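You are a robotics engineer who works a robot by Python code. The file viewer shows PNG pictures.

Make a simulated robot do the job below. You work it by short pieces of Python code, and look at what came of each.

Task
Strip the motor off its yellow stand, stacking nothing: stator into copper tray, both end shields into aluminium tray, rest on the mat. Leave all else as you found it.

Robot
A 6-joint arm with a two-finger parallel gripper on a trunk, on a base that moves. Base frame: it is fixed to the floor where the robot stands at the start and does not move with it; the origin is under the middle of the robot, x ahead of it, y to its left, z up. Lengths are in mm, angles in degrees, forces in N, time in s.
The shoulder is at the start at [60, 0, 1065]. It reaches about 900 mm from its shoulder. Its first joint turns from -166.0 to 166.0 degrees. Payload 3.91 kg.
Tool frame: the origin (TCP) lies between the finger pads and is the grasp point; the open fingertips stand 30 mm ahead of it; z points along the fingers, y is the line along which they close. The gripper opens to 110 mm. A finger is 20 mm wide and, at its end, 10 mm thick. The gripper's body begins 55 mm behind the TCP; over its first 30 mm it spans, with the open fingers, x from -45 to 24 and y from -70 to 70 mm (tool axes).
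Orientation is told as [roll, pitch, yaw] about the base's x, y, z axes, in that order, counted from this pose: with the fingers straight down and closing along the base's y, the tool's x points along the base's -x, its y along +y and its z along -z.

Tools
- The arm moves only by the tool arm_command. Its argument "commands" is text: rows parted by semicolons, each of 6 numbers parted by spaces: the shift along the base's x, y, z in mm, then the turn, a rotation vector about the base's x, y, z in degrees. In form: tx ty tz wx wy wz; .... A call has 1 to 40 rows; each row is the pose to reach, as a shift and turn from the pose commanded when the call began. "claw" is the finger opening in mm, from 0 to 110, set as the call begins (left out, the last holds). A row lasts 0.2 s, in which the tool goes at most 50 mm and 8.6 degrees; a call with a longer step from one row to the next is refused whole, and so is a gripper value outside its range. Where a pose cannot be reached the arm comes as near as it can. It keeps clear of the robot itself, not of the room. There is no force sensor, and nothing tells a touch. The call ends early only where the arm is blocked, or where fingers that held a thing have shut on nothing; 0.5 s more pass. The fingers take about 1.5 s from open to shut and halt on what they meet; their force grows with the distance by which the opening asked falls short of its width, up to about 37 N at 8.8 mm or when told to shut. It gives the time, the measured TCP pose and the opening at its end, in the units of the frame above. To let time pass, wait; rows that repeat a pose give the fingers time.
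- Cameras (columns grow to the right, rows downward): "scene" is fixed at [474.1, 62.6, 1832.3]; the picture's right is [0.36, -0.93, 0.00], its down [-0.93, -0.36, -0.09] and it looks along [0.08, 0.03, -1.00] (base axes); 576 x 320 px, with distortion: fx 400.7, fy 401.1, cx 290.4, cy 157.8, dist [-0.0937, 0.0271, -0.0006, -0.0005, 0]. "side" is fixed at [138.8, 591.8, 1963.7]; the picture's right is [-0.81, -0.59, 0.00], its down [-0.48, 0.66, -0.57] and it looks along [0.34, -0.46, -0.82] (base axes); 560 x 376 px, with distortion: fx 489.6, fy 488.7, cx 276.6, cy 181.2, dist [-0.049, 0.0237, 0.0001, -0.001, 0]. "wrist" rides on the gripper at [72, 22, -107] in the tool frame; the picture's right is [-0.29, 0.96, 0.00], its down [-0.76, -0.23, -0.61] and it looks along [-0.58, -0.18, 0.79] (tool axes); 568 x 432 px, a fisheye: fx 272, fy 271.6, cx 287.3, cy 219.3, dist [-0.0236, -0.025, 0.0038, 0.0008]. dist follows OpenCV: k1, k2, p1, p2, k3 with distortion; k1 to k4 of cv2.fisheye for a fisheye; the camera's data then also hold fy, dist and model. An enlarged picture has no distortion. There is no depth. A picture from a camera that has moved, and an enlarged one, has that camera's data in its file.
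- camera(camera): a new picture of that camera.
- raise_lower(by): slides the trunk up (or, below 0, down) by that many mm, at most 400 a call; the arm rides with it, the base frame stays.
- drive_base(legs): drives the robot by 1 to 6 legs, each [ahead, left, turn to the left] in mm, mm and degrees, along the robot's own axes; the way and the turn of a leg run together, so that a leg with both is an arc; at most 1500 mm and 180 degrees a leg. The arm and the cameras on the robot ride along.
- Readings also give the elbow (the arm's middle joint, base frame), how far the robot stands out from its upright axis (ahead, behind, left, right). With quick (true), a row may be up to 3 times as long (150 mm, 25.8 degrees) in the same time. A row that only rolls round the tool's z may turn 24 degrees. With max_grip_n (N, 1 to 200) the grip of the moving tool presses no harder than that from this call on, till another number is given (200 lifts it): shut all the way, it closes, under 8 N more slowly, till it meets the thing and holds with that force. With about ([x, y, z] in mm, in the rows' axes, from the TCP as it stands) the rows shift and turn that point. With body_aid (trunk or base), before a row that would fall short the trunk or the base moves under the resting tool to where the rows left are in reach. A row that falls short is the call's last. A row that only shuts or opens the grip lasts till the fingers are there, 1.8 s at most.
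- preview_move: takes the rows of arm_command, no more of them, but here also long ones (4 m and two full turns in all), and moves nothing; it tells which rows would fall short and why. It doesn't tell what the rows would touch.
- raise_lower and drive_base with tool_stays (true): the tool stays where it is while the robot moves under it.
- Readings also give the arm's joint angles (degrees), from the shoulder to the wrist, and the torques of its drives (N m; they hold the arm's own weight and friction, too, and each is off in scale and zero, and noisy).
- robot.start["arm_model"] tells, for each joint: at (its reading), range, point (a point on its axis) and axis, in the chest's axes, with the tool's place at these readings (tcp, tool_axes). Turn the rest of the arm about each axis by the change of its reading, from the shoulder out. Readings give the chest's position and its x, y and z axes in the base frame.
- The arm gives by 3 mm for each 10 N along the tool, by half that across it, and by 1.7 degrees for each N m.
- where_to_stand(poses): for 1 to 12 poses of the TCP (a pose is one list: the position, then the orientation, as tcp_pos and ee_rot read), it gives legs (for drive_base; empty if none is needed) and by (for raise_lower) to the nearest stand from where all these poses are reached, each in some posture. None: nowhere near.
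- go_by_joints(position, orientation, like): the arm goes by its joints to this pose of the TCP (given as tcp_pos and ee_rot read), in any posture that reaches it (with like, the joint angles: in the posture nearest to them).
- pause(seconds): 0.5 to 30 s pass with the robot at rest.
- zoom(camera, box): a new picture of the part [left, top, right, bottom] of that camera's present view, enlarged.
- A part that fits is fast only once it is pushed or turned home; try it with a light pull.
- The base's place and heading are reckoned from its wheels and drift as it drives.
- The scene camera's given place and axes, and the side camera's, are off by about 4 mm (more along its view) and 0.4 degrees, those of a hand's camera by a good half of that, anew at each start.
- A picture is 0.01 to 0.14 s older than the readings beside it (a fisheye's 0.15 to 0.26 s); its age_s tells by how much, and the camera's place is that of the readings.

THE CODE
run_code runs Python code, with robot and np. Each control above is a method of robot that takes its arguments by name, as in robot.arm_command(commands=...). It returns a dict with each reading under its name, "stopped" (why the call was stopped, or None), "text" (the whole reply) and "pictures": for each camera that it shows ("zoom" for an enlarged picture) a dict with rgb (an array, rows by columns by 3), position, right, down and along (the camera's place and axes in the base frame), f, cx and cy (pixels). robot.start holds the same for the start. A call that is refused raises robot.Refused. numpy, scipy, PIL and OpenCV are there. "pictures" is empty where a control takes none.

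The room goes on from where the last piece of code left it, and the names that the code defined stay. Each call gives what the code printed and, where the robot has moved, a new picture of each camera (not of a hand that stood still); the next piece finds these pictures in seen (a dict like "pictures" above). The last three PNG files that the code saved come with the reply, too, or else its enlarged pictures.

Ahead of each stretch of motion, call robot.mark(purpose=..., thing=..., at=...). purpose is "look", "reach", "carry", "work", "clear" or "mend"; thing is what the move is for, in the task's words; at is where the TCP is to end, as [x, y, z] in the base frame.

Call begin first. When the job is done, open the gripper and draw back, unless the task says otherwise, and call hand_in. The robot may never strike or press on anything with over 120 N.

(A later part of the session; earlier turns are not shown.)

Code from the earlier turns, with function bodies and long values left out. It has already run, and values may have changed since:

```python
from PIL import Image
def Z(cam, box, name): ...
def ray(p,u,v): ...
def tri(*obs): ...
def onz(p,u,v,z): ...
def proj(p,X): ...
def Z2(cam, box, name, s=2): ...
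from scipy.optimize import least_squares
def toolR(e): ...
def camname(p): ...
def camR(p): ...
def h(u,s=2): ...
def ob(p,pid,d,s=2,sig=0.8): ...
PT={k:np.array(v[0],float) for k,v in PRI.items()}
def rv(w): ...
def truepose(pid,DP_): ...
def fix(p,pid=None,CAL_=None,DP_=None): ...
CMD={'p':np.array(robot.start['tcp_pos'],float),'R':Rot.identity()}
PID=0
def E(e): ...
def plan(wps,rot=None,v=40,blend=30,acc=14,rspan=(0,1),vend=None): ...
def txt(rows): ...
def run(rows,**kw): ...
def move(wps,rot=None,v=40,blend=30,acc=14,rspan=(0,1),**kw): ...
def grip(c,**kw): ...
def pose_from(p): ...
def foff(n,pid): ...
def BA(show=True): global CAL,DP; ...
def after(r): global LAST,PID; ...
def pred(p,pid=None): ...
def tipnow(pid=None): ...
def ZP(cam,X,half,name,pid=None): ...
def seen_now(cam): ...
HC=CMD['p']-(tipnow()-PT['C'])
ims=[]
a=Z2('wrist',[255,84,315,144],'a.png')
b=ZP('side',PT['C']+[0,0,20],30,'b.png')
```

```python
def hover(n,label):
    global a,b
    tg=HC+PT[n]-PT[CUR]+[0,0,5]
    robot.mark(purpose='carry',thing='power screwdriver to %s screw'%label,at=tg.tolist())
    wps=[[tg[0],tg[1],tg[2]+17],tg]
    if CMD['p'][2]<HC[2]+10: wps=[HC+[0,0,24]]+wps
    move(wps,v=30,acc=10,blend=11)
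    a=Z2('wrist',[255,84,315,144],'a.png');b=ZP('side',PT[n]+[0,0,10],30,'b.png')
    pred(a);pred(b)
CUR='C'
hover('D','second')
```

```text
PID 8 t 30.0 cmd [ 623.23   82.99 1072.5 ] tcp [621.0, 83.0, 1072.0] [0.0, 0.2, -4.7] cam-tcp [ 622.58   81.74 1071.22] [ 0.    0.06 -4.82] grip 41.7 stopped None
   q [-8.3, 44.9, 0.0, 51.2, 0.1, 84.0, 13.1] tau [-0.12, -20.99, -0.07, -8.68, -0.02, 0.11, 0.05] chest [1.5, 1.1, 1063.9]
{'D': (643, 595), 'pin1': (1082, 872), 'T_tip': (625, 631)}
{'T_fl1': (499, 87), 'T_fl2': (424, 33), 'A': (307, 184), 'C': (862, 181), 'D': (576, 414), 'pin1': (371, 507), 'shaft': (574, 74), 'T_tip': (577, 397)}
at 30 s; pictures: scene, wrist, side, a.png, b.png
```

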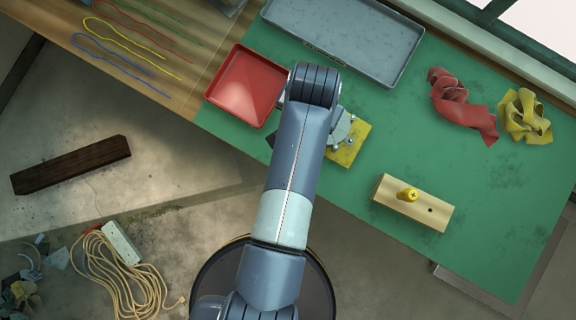

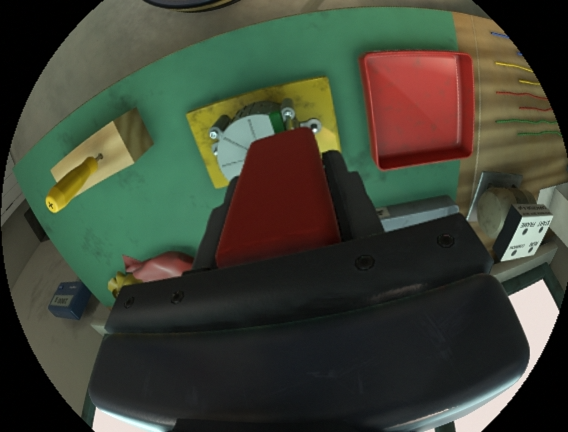

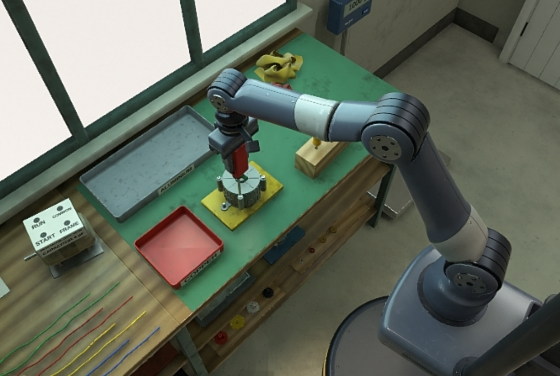

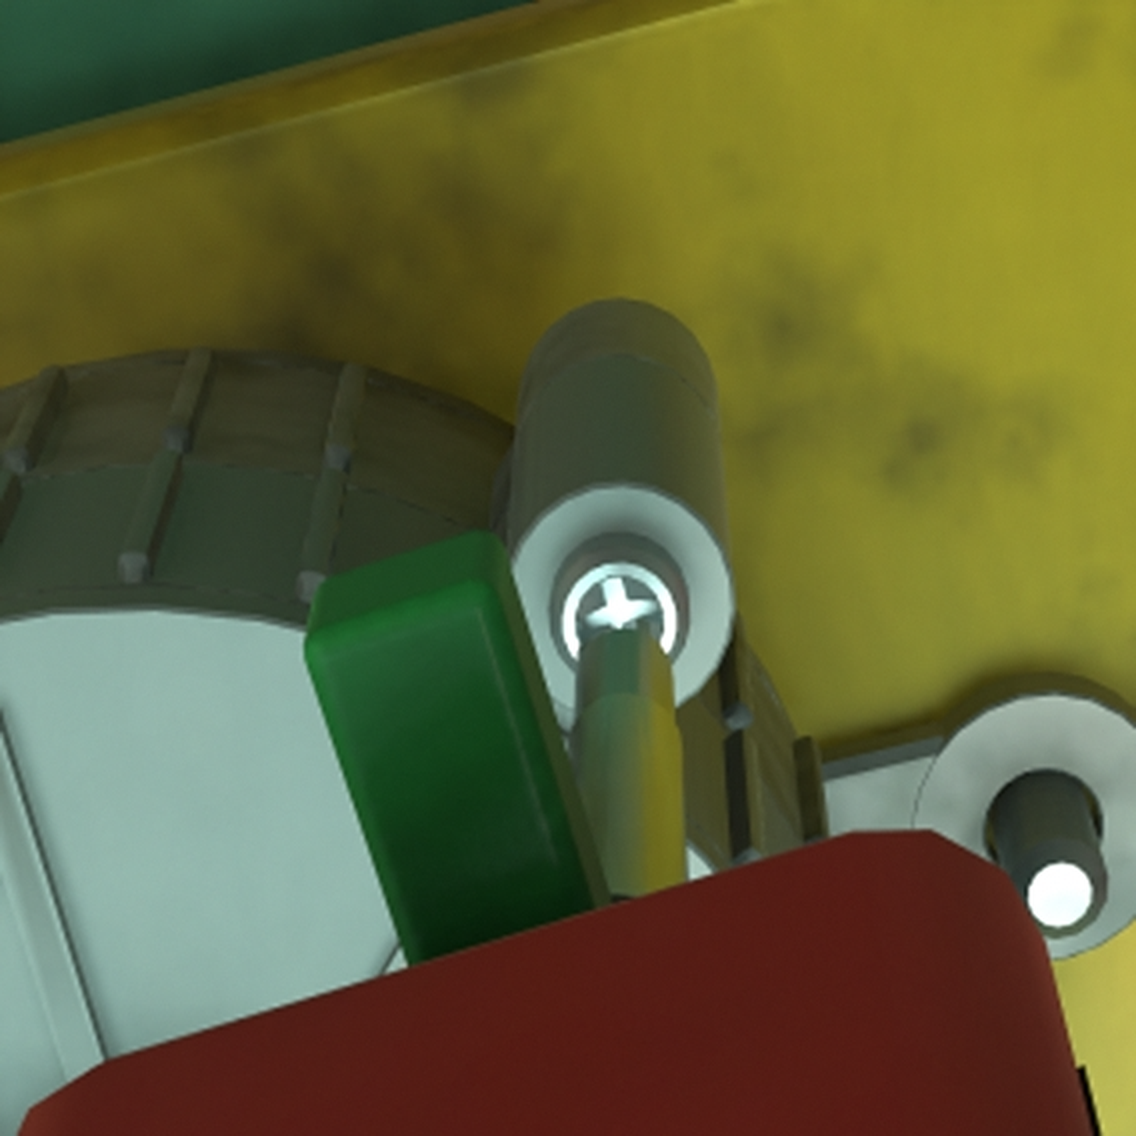

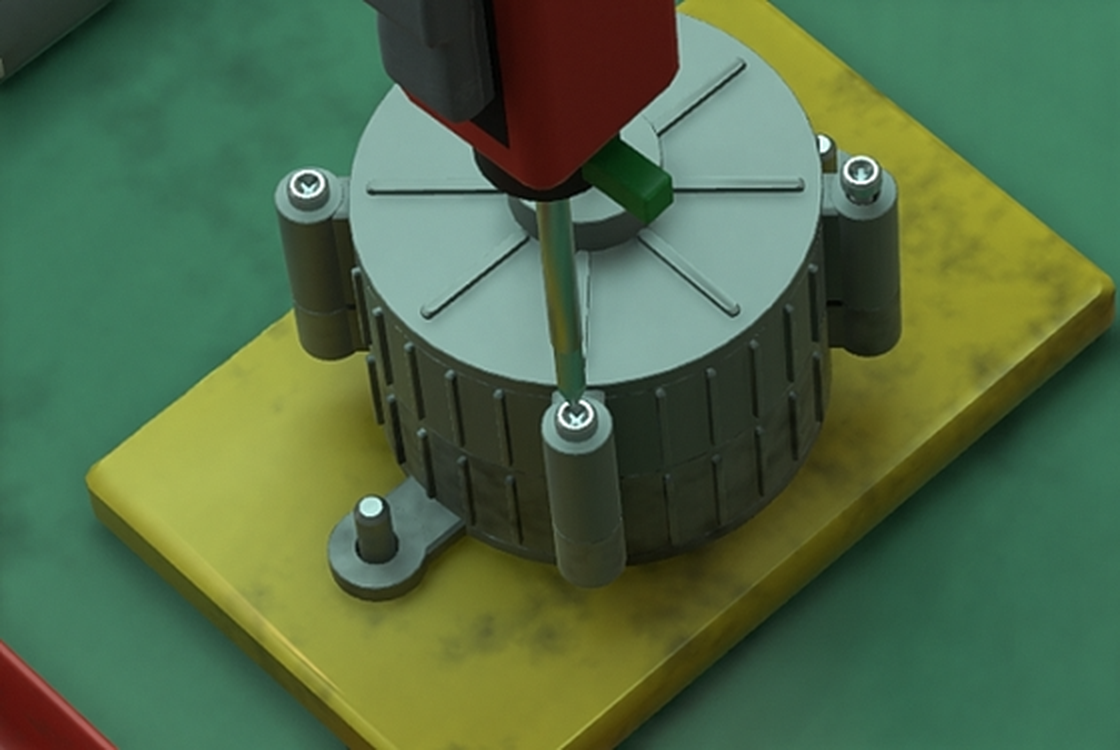

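```python
def offs(n,uvw,uvs=None,tipw=(625,631)):
    # tip minus screw from the wrist and side enlargements
    qa=fix(a);qb=fix(b);T=tipnow()
    def f(d):
        r=list((proj(qa,T)-proj(qa,T-d))*2-(np.array(tipw)-uvw))
        r=[x/2 for x in r]
        if uvs is not None: r+=list((proj(qb,PT[n]+d)*2+.5-uvs)/1.2)
        return r+[(d[2]-5)/1.5]
    return least_squares(f,[0,0,5.]).x
def undo(n,d,label):
    global HC,CUR,a,b
    print('offset',d)
    HC=CMD['p']-d;CUR=n
    robot.mark(purpose='work',thing='undo %s screw'%label,at=(HC-[0,0,7]).tolist())
    move([HC+[0,0,1.5],HC-[0,0,7]],v=5,acc=5,blend=2)
d=offs('D',(620,619),(572,404));undo('D',d,'second')
for i in range(4):
    r=robot.pause(seconds=1);print(r['time'],r['tcp_pos'],r['joint torques'])
a=Z2('wrist',[255,84,315,144],'a.png');b=ZP('side',PT['D']+[0,0,10],30,'b.png')
```

```text
offset [-0.29  0.55  4.62]
PID 9 t 31.1 cmd [ 623.52   82.44 1060.88] tcp [621.6, 82.4, 1066.2] [0.1, 0.2, -4.8] cam-tcp [ 621.51   82.56 1062.96] [ 0.02  0.19 -4.69] grip 41.7 stopped None
   q [-8.2, 45.3, 0.0, 51.7, 0.2, 83.0, 13.0] tau [-0.17, -16.97, -0.03, -5.64, -0.21, -0.24, 0.03] chest [1.4, 1.0, 1064.7]
32.9 [621.4, 82.7, 1066.0] [0.26, -16.92, -0.08, -5.98, -0.05, -0.17, -0.02]
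34.4 [621.9, 82.2, 1065.8] [0.36, -15.88, -0.12, -5.32, -0.06, -0.16, -0.03]
35.7 [621.1, 82.6, 1067.1] [0.3, -14.24, -0.04, -4.42, -0.07, -0.16, -0.02]
37.1 [620.6, 82.0, 1068.8] [0.4, -13.33, -0.08, -3.8, -0.11, -0.18, -0.01]
at 39 s; pictures: scene, wrist, side, a.png, b.png
```

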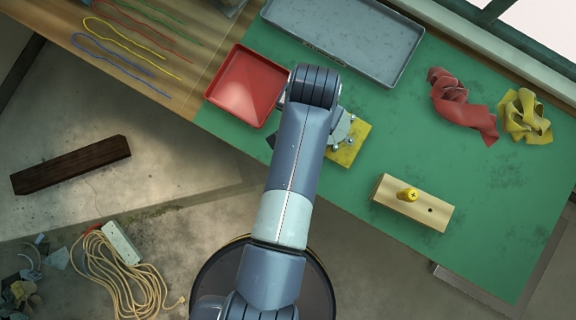

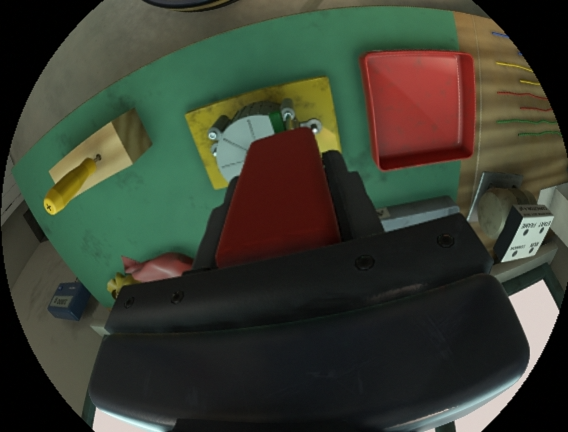

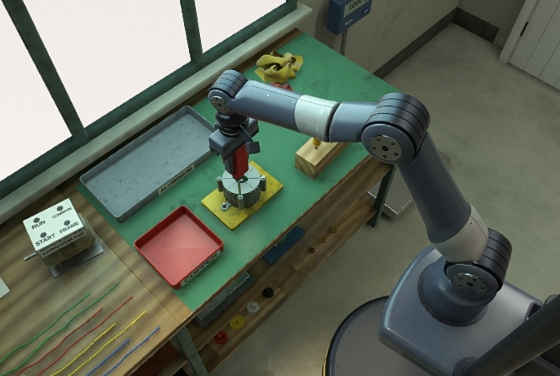

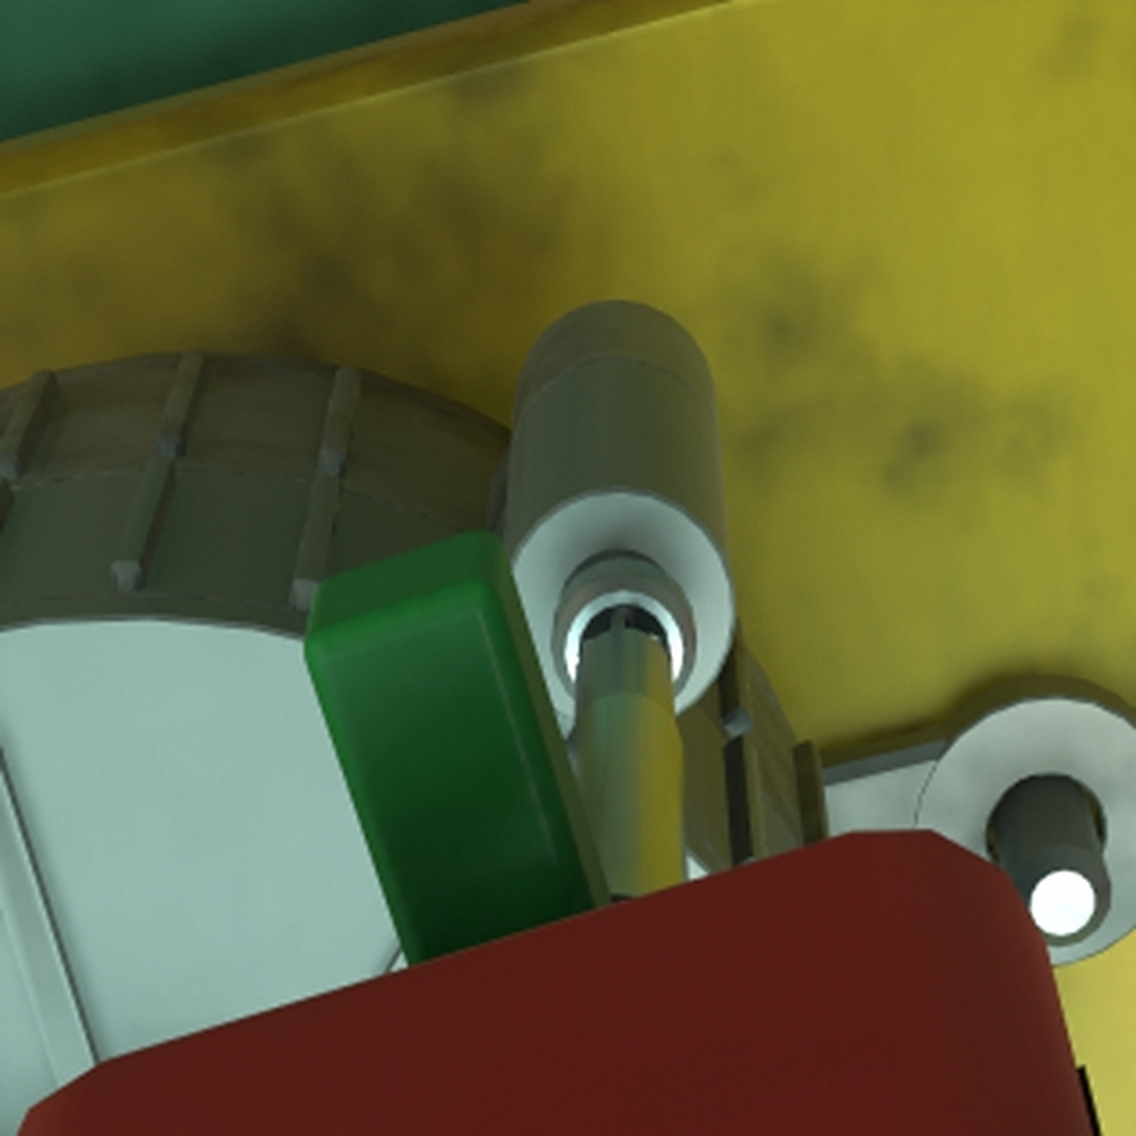

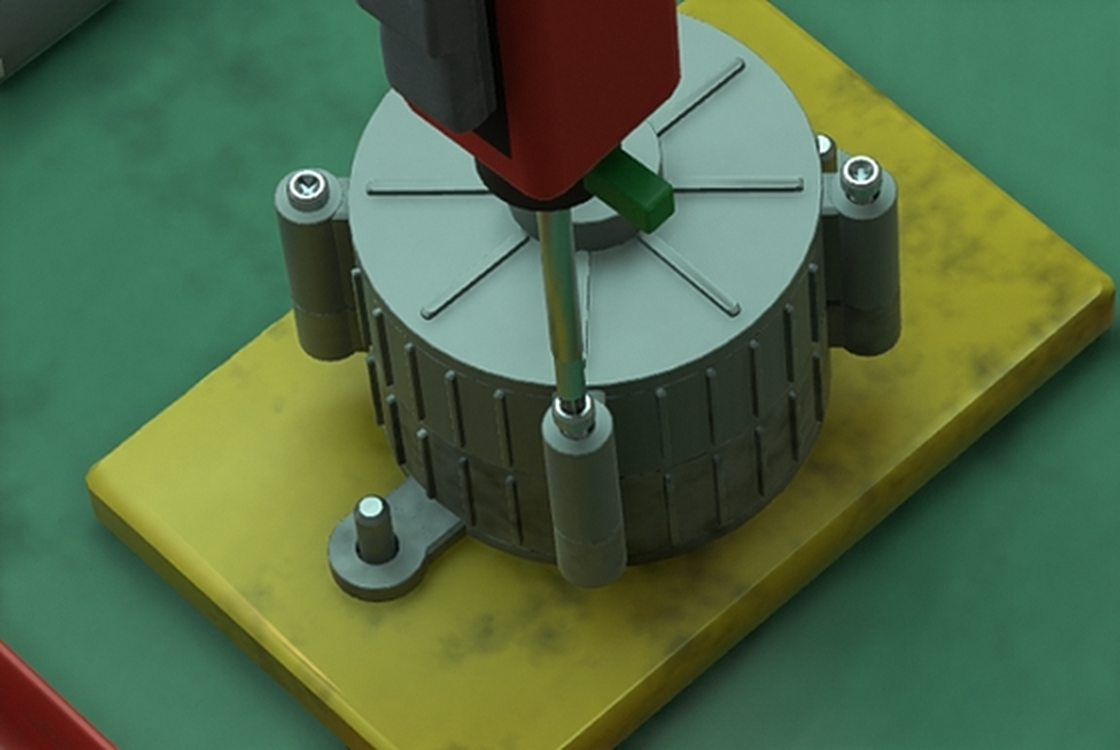

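```python
r=move(HC-[0,0,4],v=5)
r=robot.pause(seconds=2);print(r['time'],r['tcp_pos'],r['joint torques'])
a=Z2('wrist',[255,84,315,144],'a.png')
```

```text
PID 10 t 43.8 cmd [ 623.52   82.44 1063.88] tcp [620.8, 81.8, 1068.8] [0.2, -0.1, -4.6] cam-tcp [ 622.31   81.8  1067.87] [ 0.23  0.04 -4.71] grip 41.7 stopped None
   q [-8.2, 45.1, 0.0, 51.5, 0.2, 83.3, 12.9] tau [0.86, -15.83, -0.13, -5.53, -0.13, -0.01, -0.04] chest [1.4, 1.0, 1064.5]
46.8 [620.8, 81.7, 1068.8] [0.55, -15.68, -0.05, -5.09, -0.23, -0.12, -0.01]
at 48 s; pictures: scene, wrist, side, a.png
```

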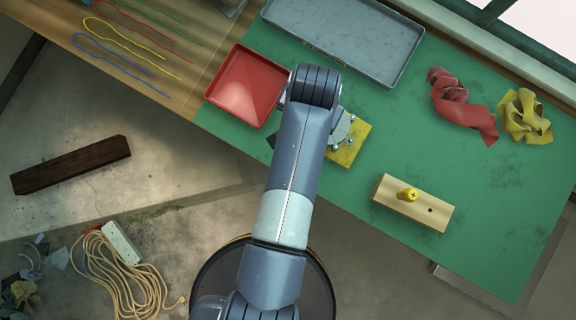

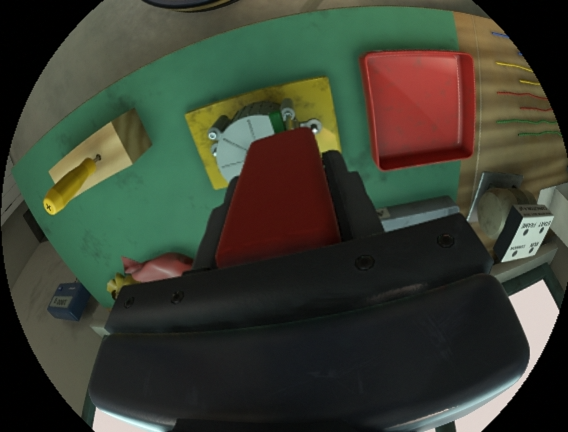

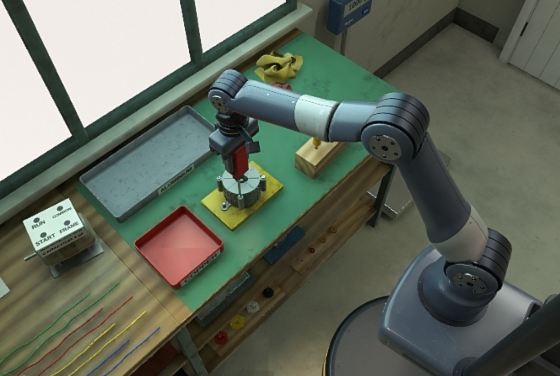

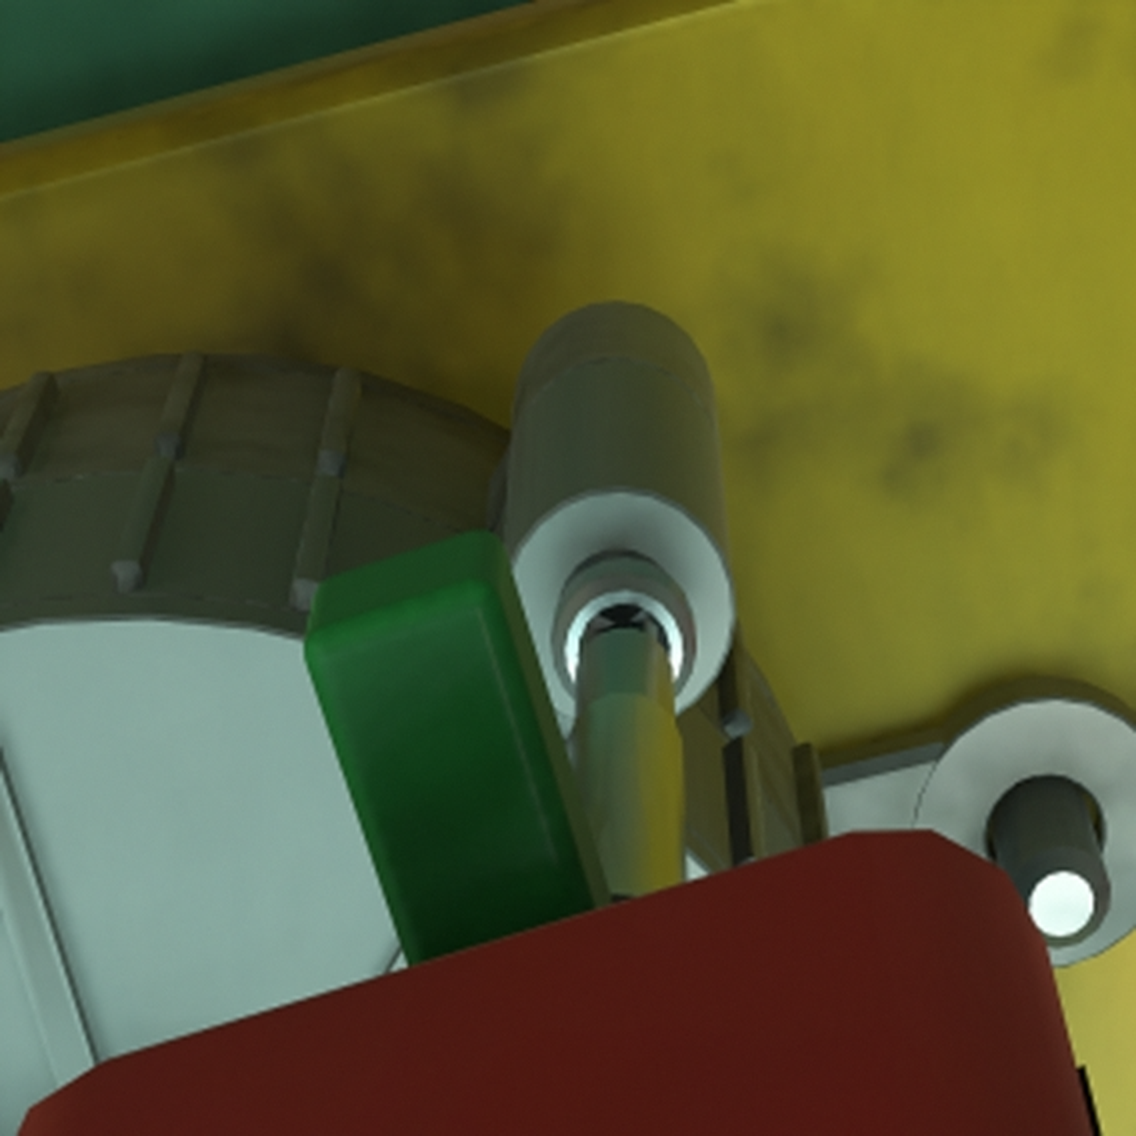

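```python
hover('A','third')
```

```text
PID 11 t 50.4 cmd [ 707.07   70.03 1072.81] tcp [706.1, 69.9, 1073.2] [0.0, 0.1, -4.7] cam-tcp [ 706.     68.42 1072.62] [ 0.    0.07 -4.76] grip 41.7 stopped None
   q [-6.1, 63.3, 0.0, 17.5, 0.0, 99.2, 10.9] tau [0.67, -25.09, -0.06, -8.81, 0.0, 0.14, -0.03] chest [0.6, 0.3, 1065.2]
{'A': (657, 585), 'T_tip': (625, 632)}
{'T_fl1': (467, 58), 'T_fl2': (396, 7), 'A': (569, 409), 'B': (856, 187), 'D': (838, 639), 'pin1': (633, 732), 'shaft': (837, 299), 'T_tip': (572, 385)}
at 50 s; pictures: scene, wrist, side, a.png, b.png
```

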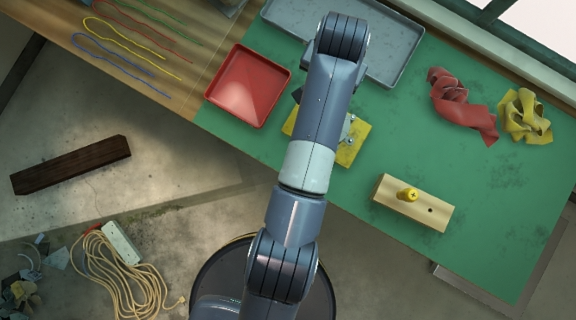

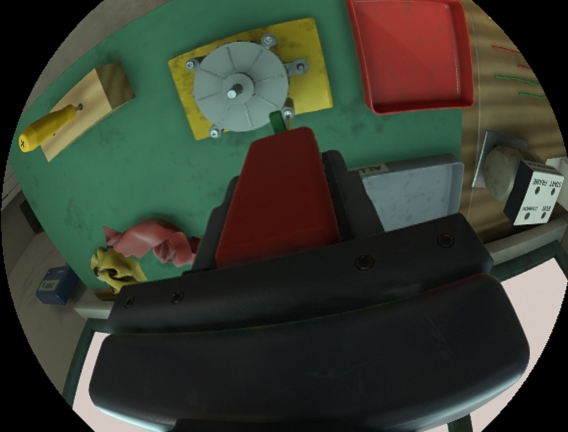

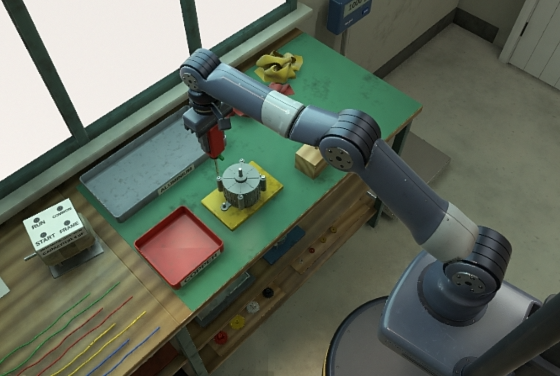

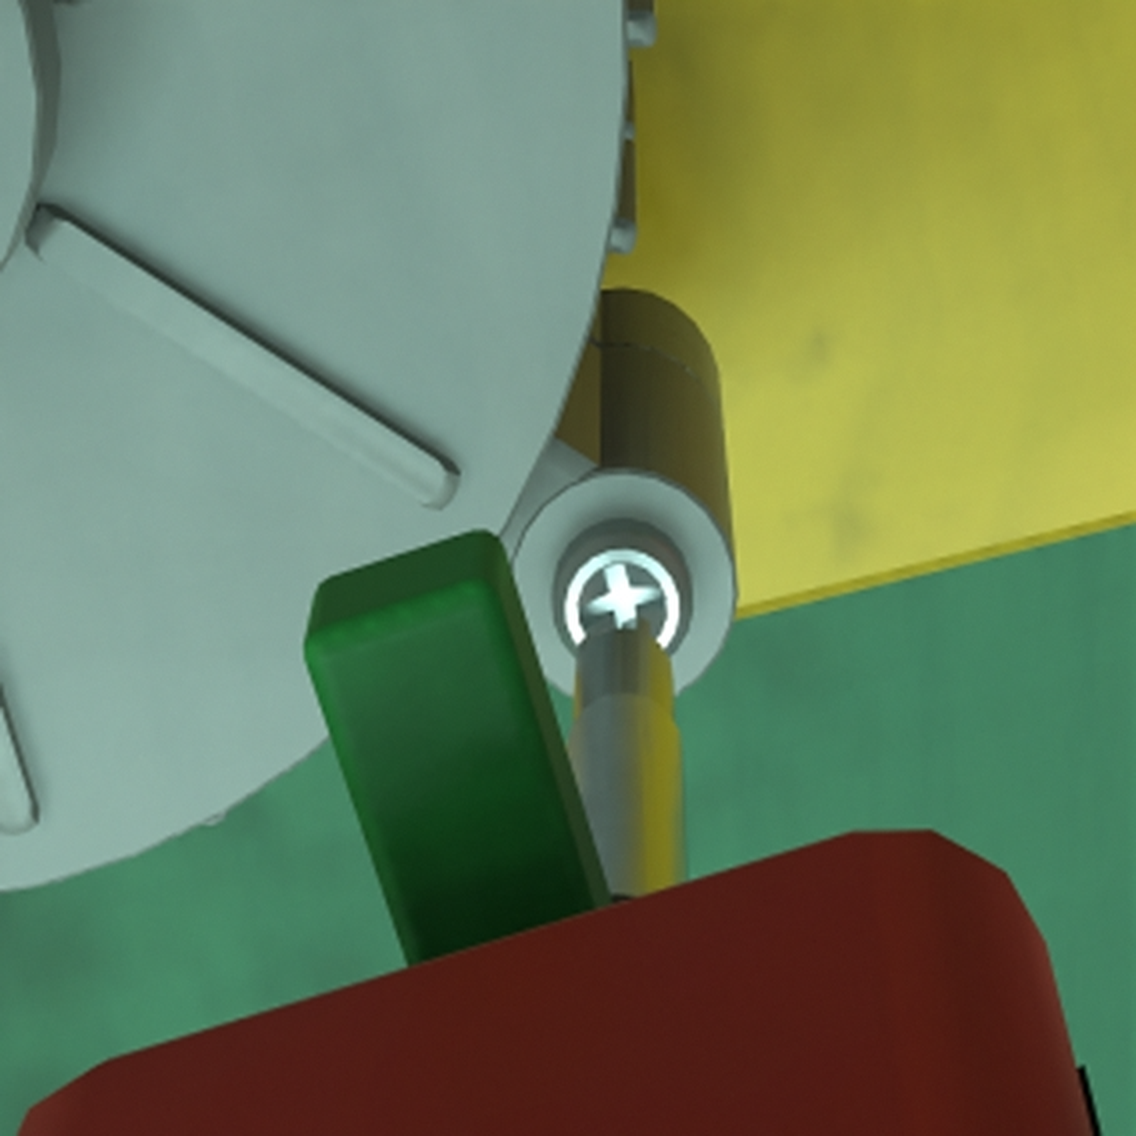

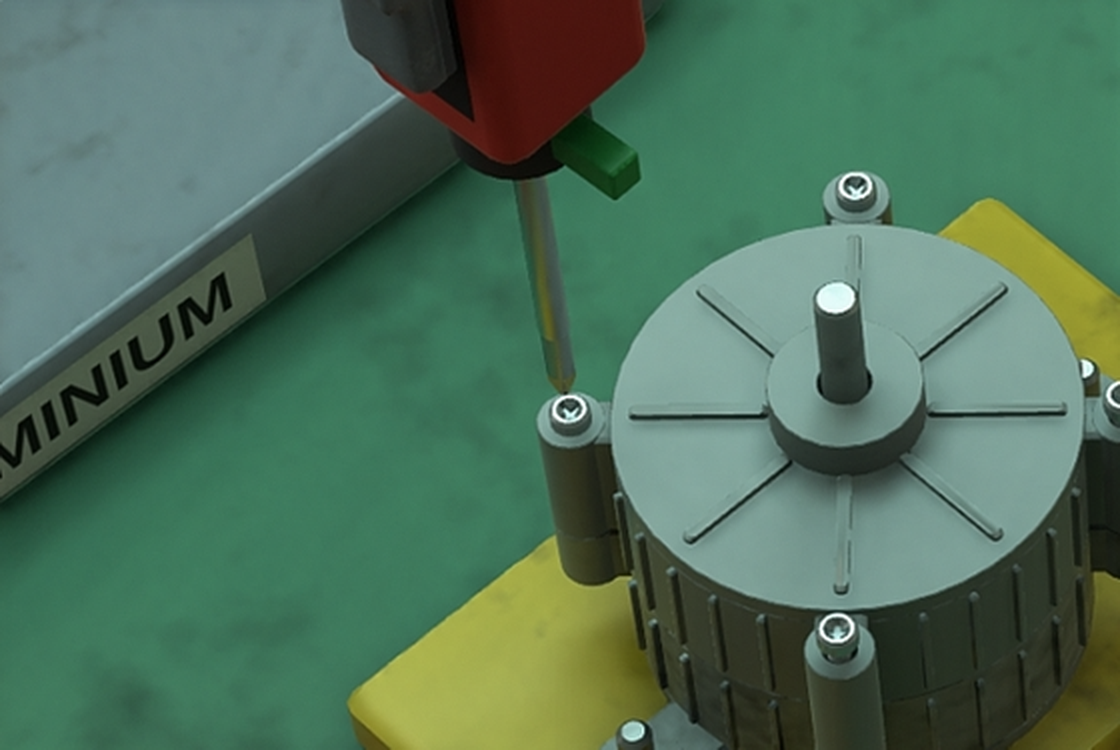

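```python
wA=Z2('wrist',[170,20,330,150],'c.png');pidA=PID
d=offs('A',(622,606),(565,392));undo('A',d,'third')
r=robot.pause(seconds=6);print(r['time'],r['tcp_pos'],r['joint torques'])
a=Z2('wrist',[255,84,315,144],'a.png');b=ZP('side',PT['A']+[0,0,10],30,'b.png')
```

```text
offset [-0.1   0.28  6.49]
PID 12 t 51.5 cmd [ 707.17   69.75 1059.32] tcp [704.7, 70.8, 1064.1] [0.0, 0.2, -4.8] cam-tcp [ 704.96   69.57 1064.22] [ 0.08  0.12 -4.68] grip 41.7 stopped None
   q [-6.1, 63.4, 0.0, 18.6, 0.1, 98.1, 11.0] tau [-0.09, -18.45, -0.07, -5.28, -0.12, -0.42, -0.01] chest [0.9, 1.1, 1063.9]
58.3 [704.8, 69.0, 1067.6] [0.5, -14.49, -0.05, -3.14, -0.3, -0.3, 0.01]
at 60 s; pictures: scene, wrist, side, c.png, a.png, b.png
```

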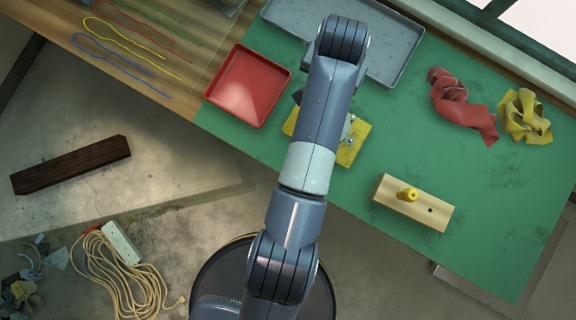

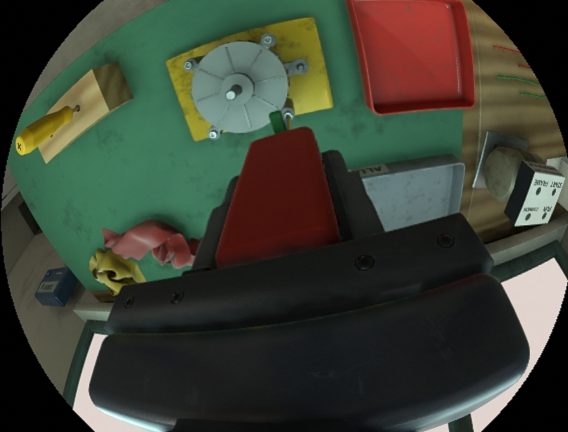

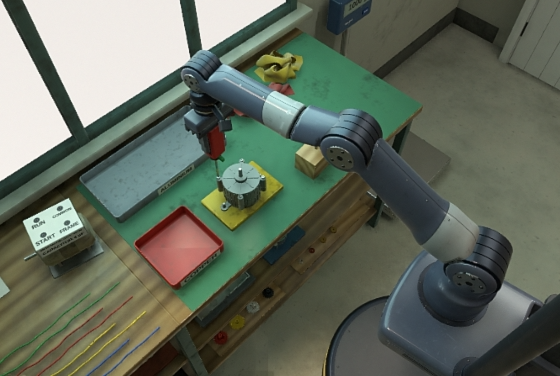

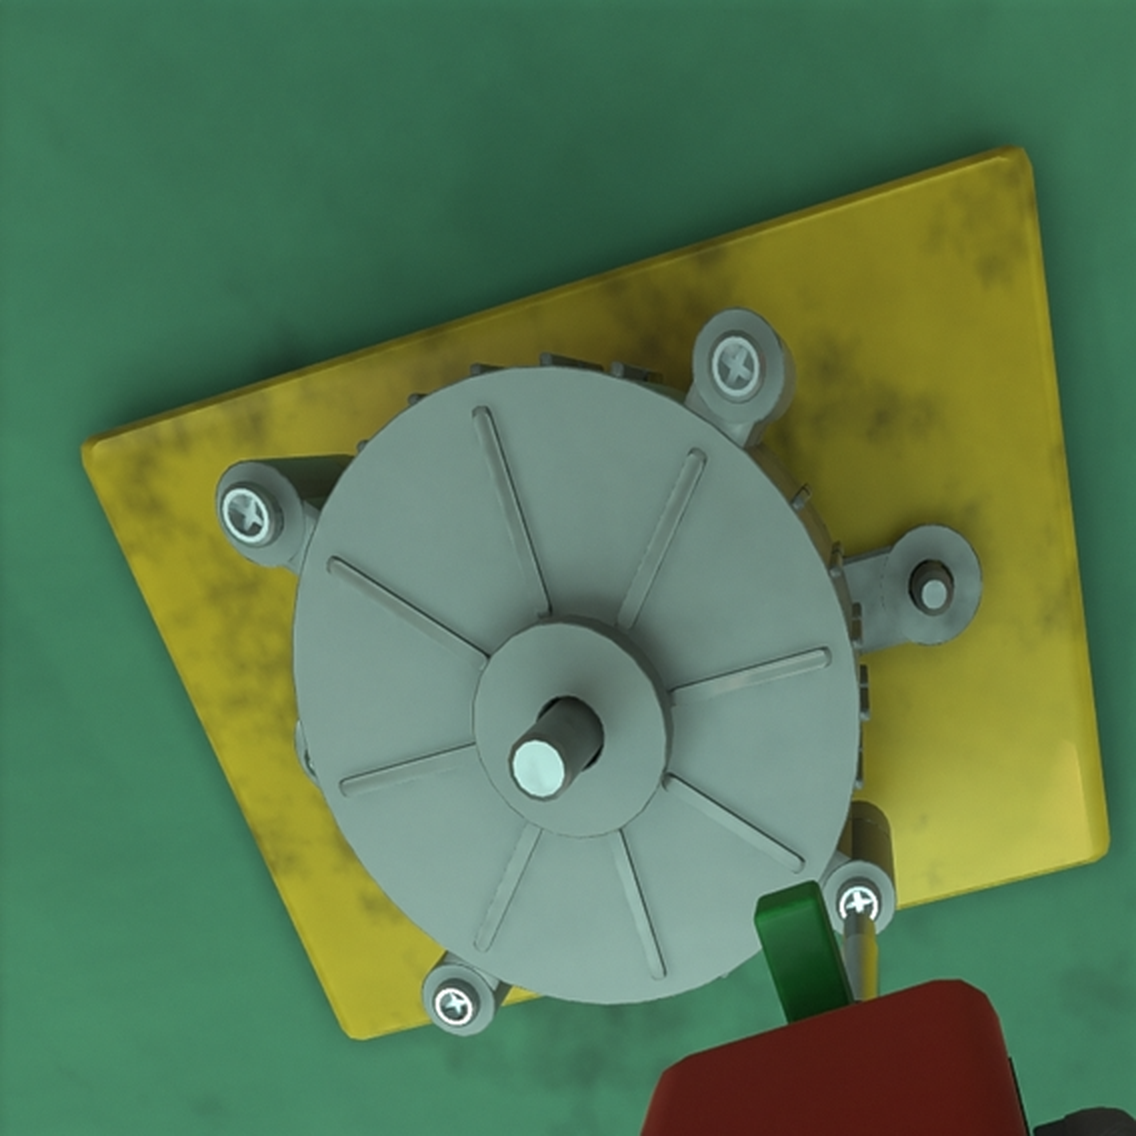

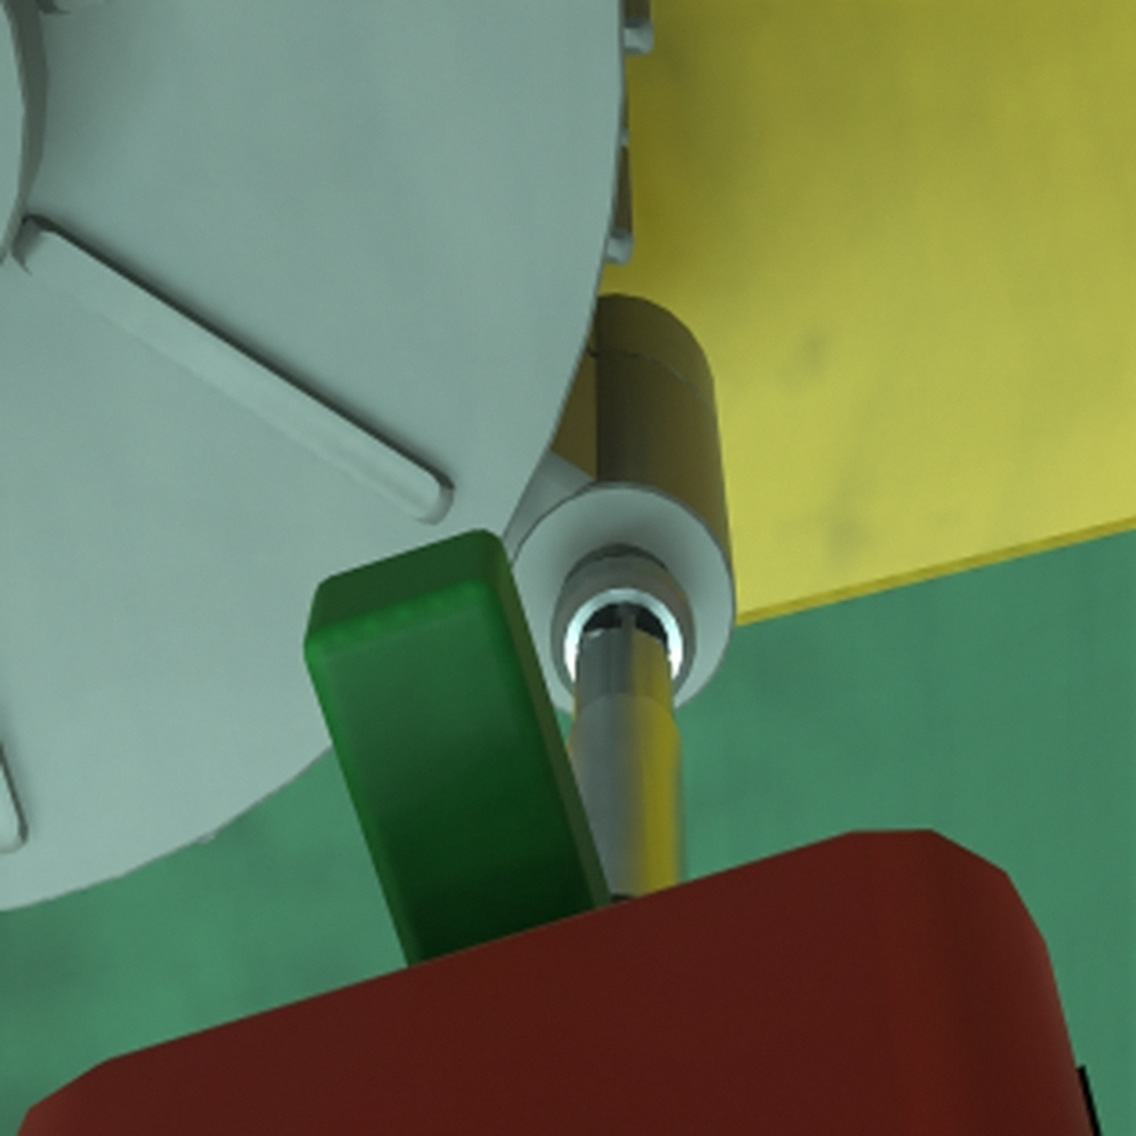

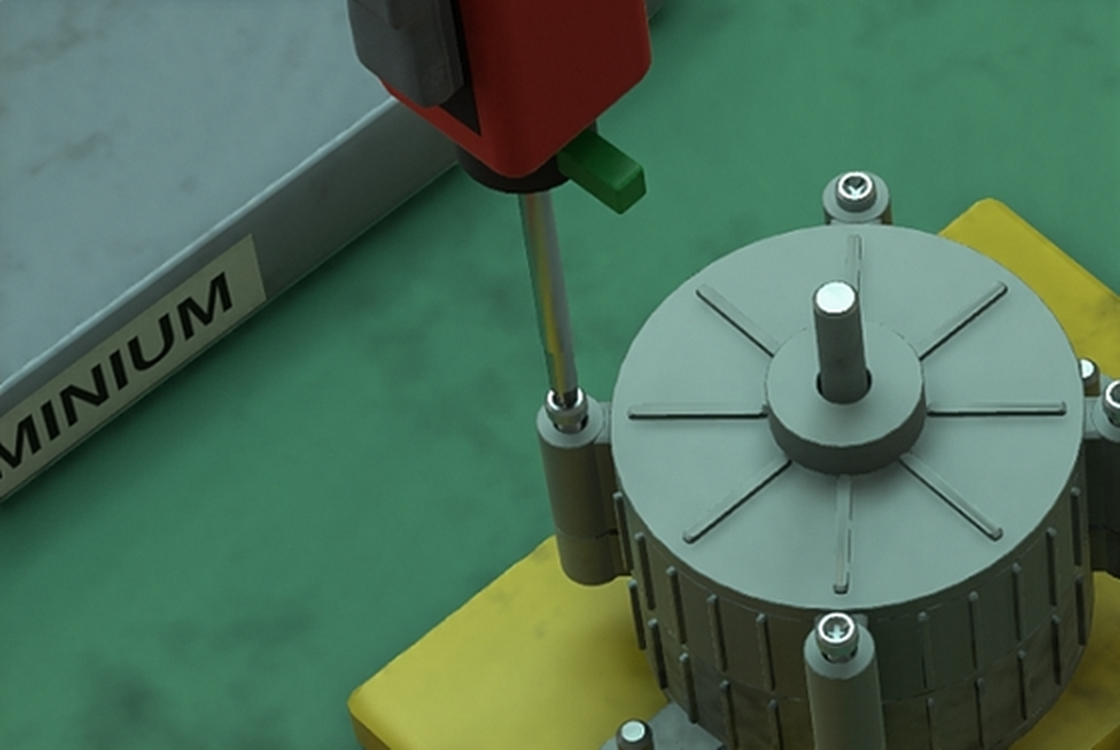

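```python
hover('B','fourth')
```

```text
PID 13 t 62.7 cmd [ 694.7   -13.61 1071.33] tcp [693.8, -14.2, 1071.7] [0.0, 0.1, -4.7] cam-tcp [ 692.66  -13.46 1070.78] [ 0.09  0.06 -4.71] grip 41.7 stopped None
   q [1.2, 58.5, 0.0, 27.0, 0.0, 94.6, 3.5] tau [0.34, -24.21, -0.08, -8.82, -0.06, 0.16, 0.0] chest [1.9, 1.1, 1064.8]
{'B': (637, 617), 'T_tip': (625, 632)}
{'T_fl1': (500, 60), 'T_fl2': (429, 12), 'A': (282, 634), 'B': (568, 413), 'C': (837, 632), 'shaft': (549, 524), 'T_tip': (571, 401)}
at 63 s; pictures: scene, wrist, side, a.png, b.png
```

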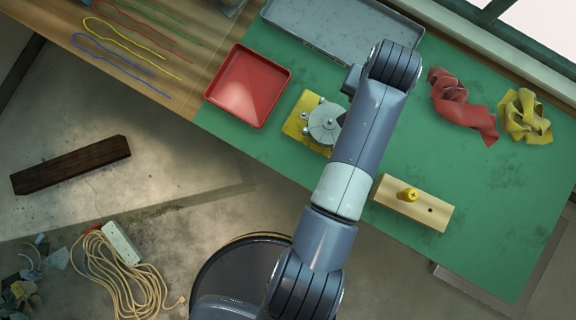

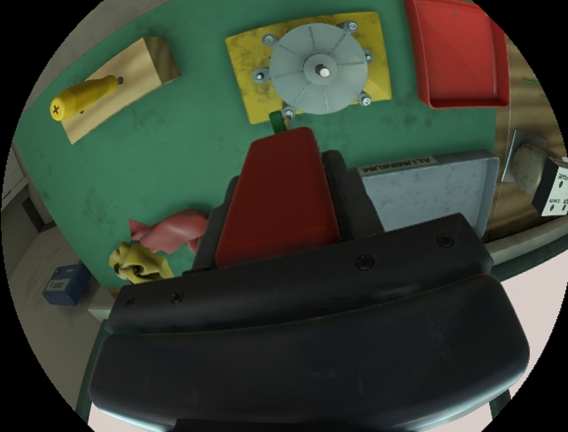

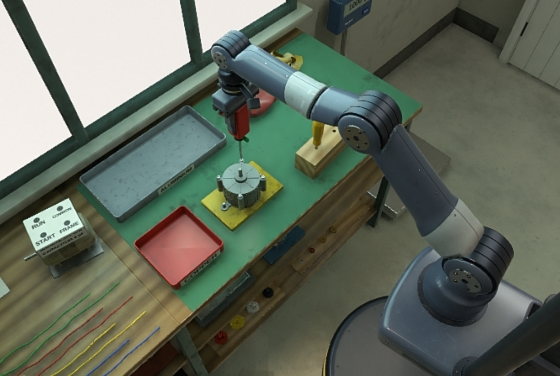

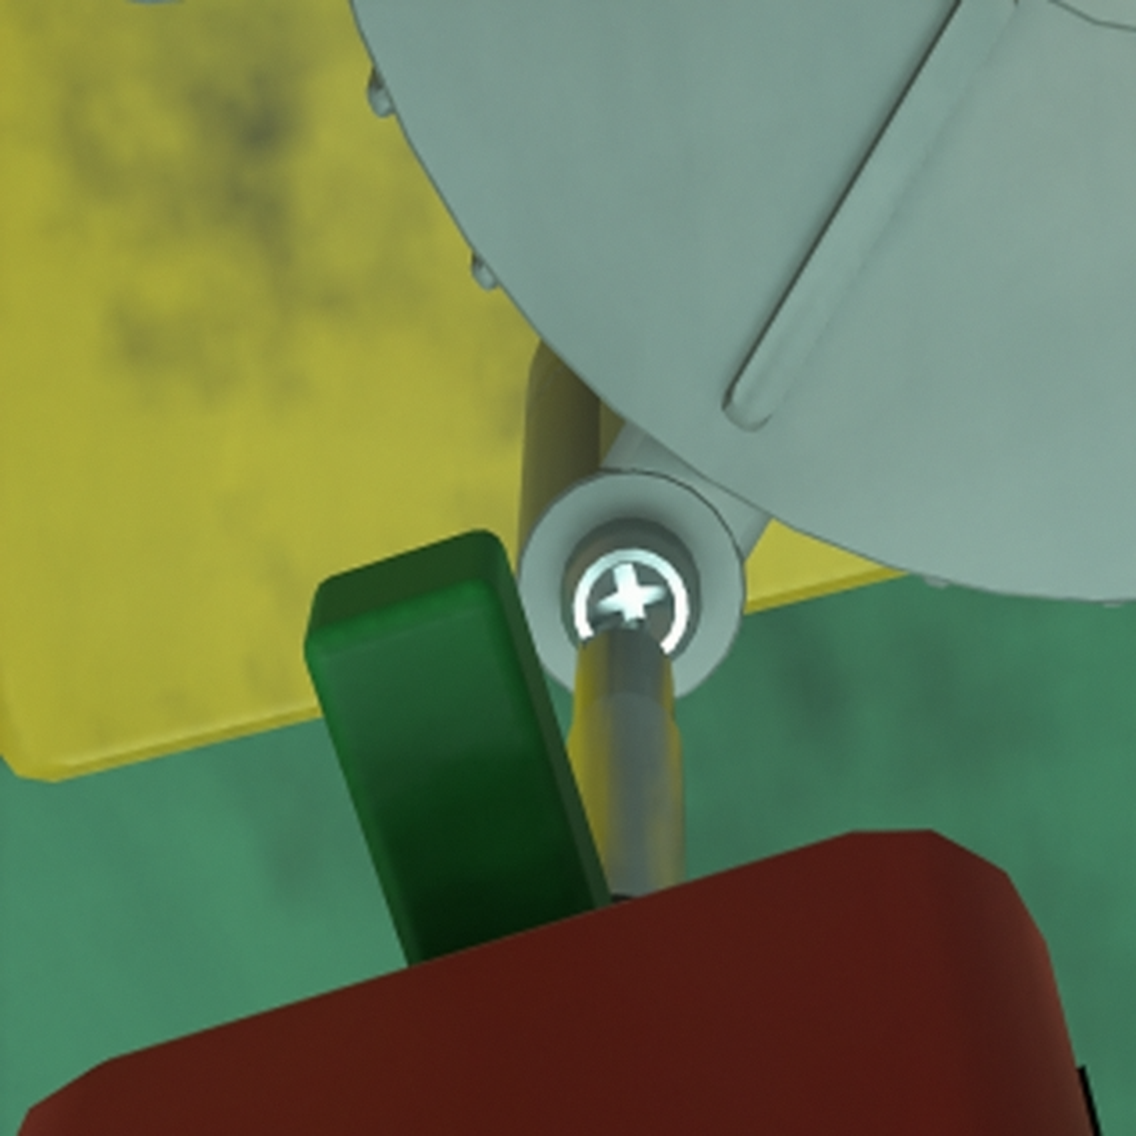

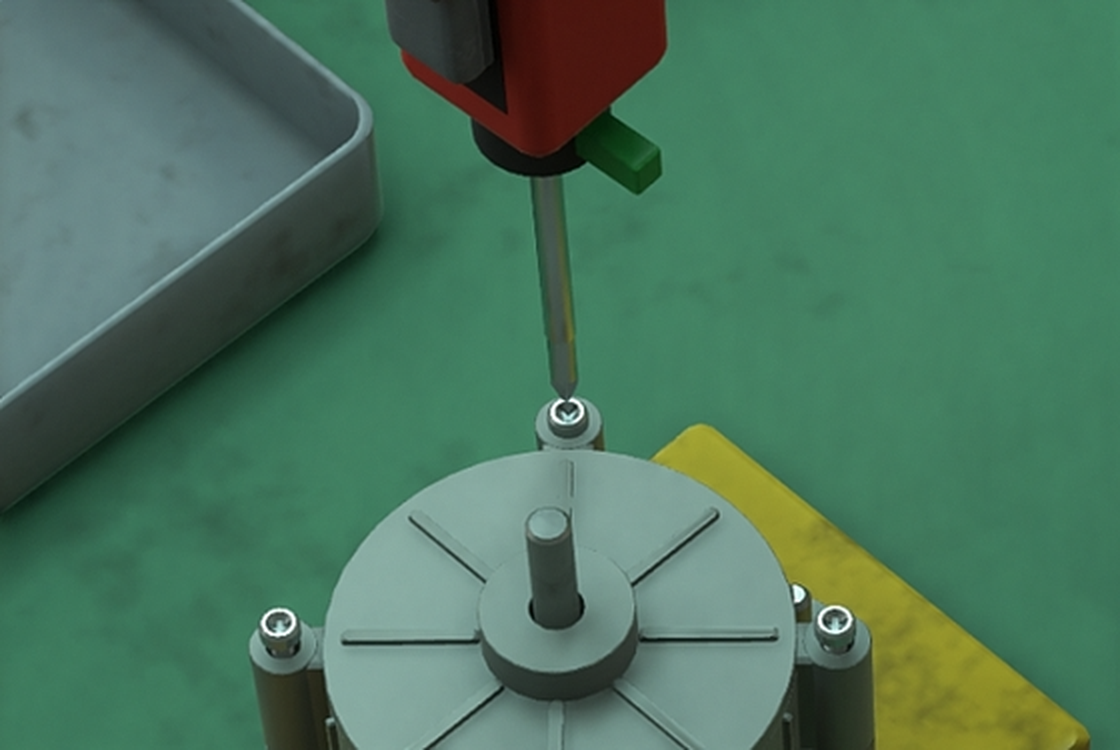

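```python
wB=Z2('wrist',[240,5,390,130],'c.png');pidB=PID;sB=b
d=offs('B',(631,606),(566,399));undo('B',d,'fourth')
r=robot.pause(seconds=6);print(r['time'],r['tcp_pos'],r['joint torques'])
a=Z2('wrist',[255,84,315,144],'a.png');b=ZP('side',PT['B']+[0,0,10],30,'b.png')
```

```text
offset [ 0.27 -0.45  4.21]
PID 14 t 63.4 cmd [ 694.43  -13.16 1060.12] tcp [692.5, -13.4, 1065.9] [0.1, 0.0, -4.7] cam-tcp [ 693.36  -12.6  1065.26] [ 0.14 -0.09 -4.64] grip 41.7 stopped None
   q [1.3, 58.5, 0.0, 28.1, 0.1, 93.4, 3.5] tau [-0.23, -18.32, -0.06, -5.93, -0.14, -0.19, 0.0] chest [0.9, -0.8, 1065.5]
70.5 [692.5, -12.5, 1067.6] [0.55, -14.16, -0.03, -3.55, -0.03, -0.12, -0.03]
at 72 s; pictures: scene, wrist, side, c.png, a.png, b.png
```

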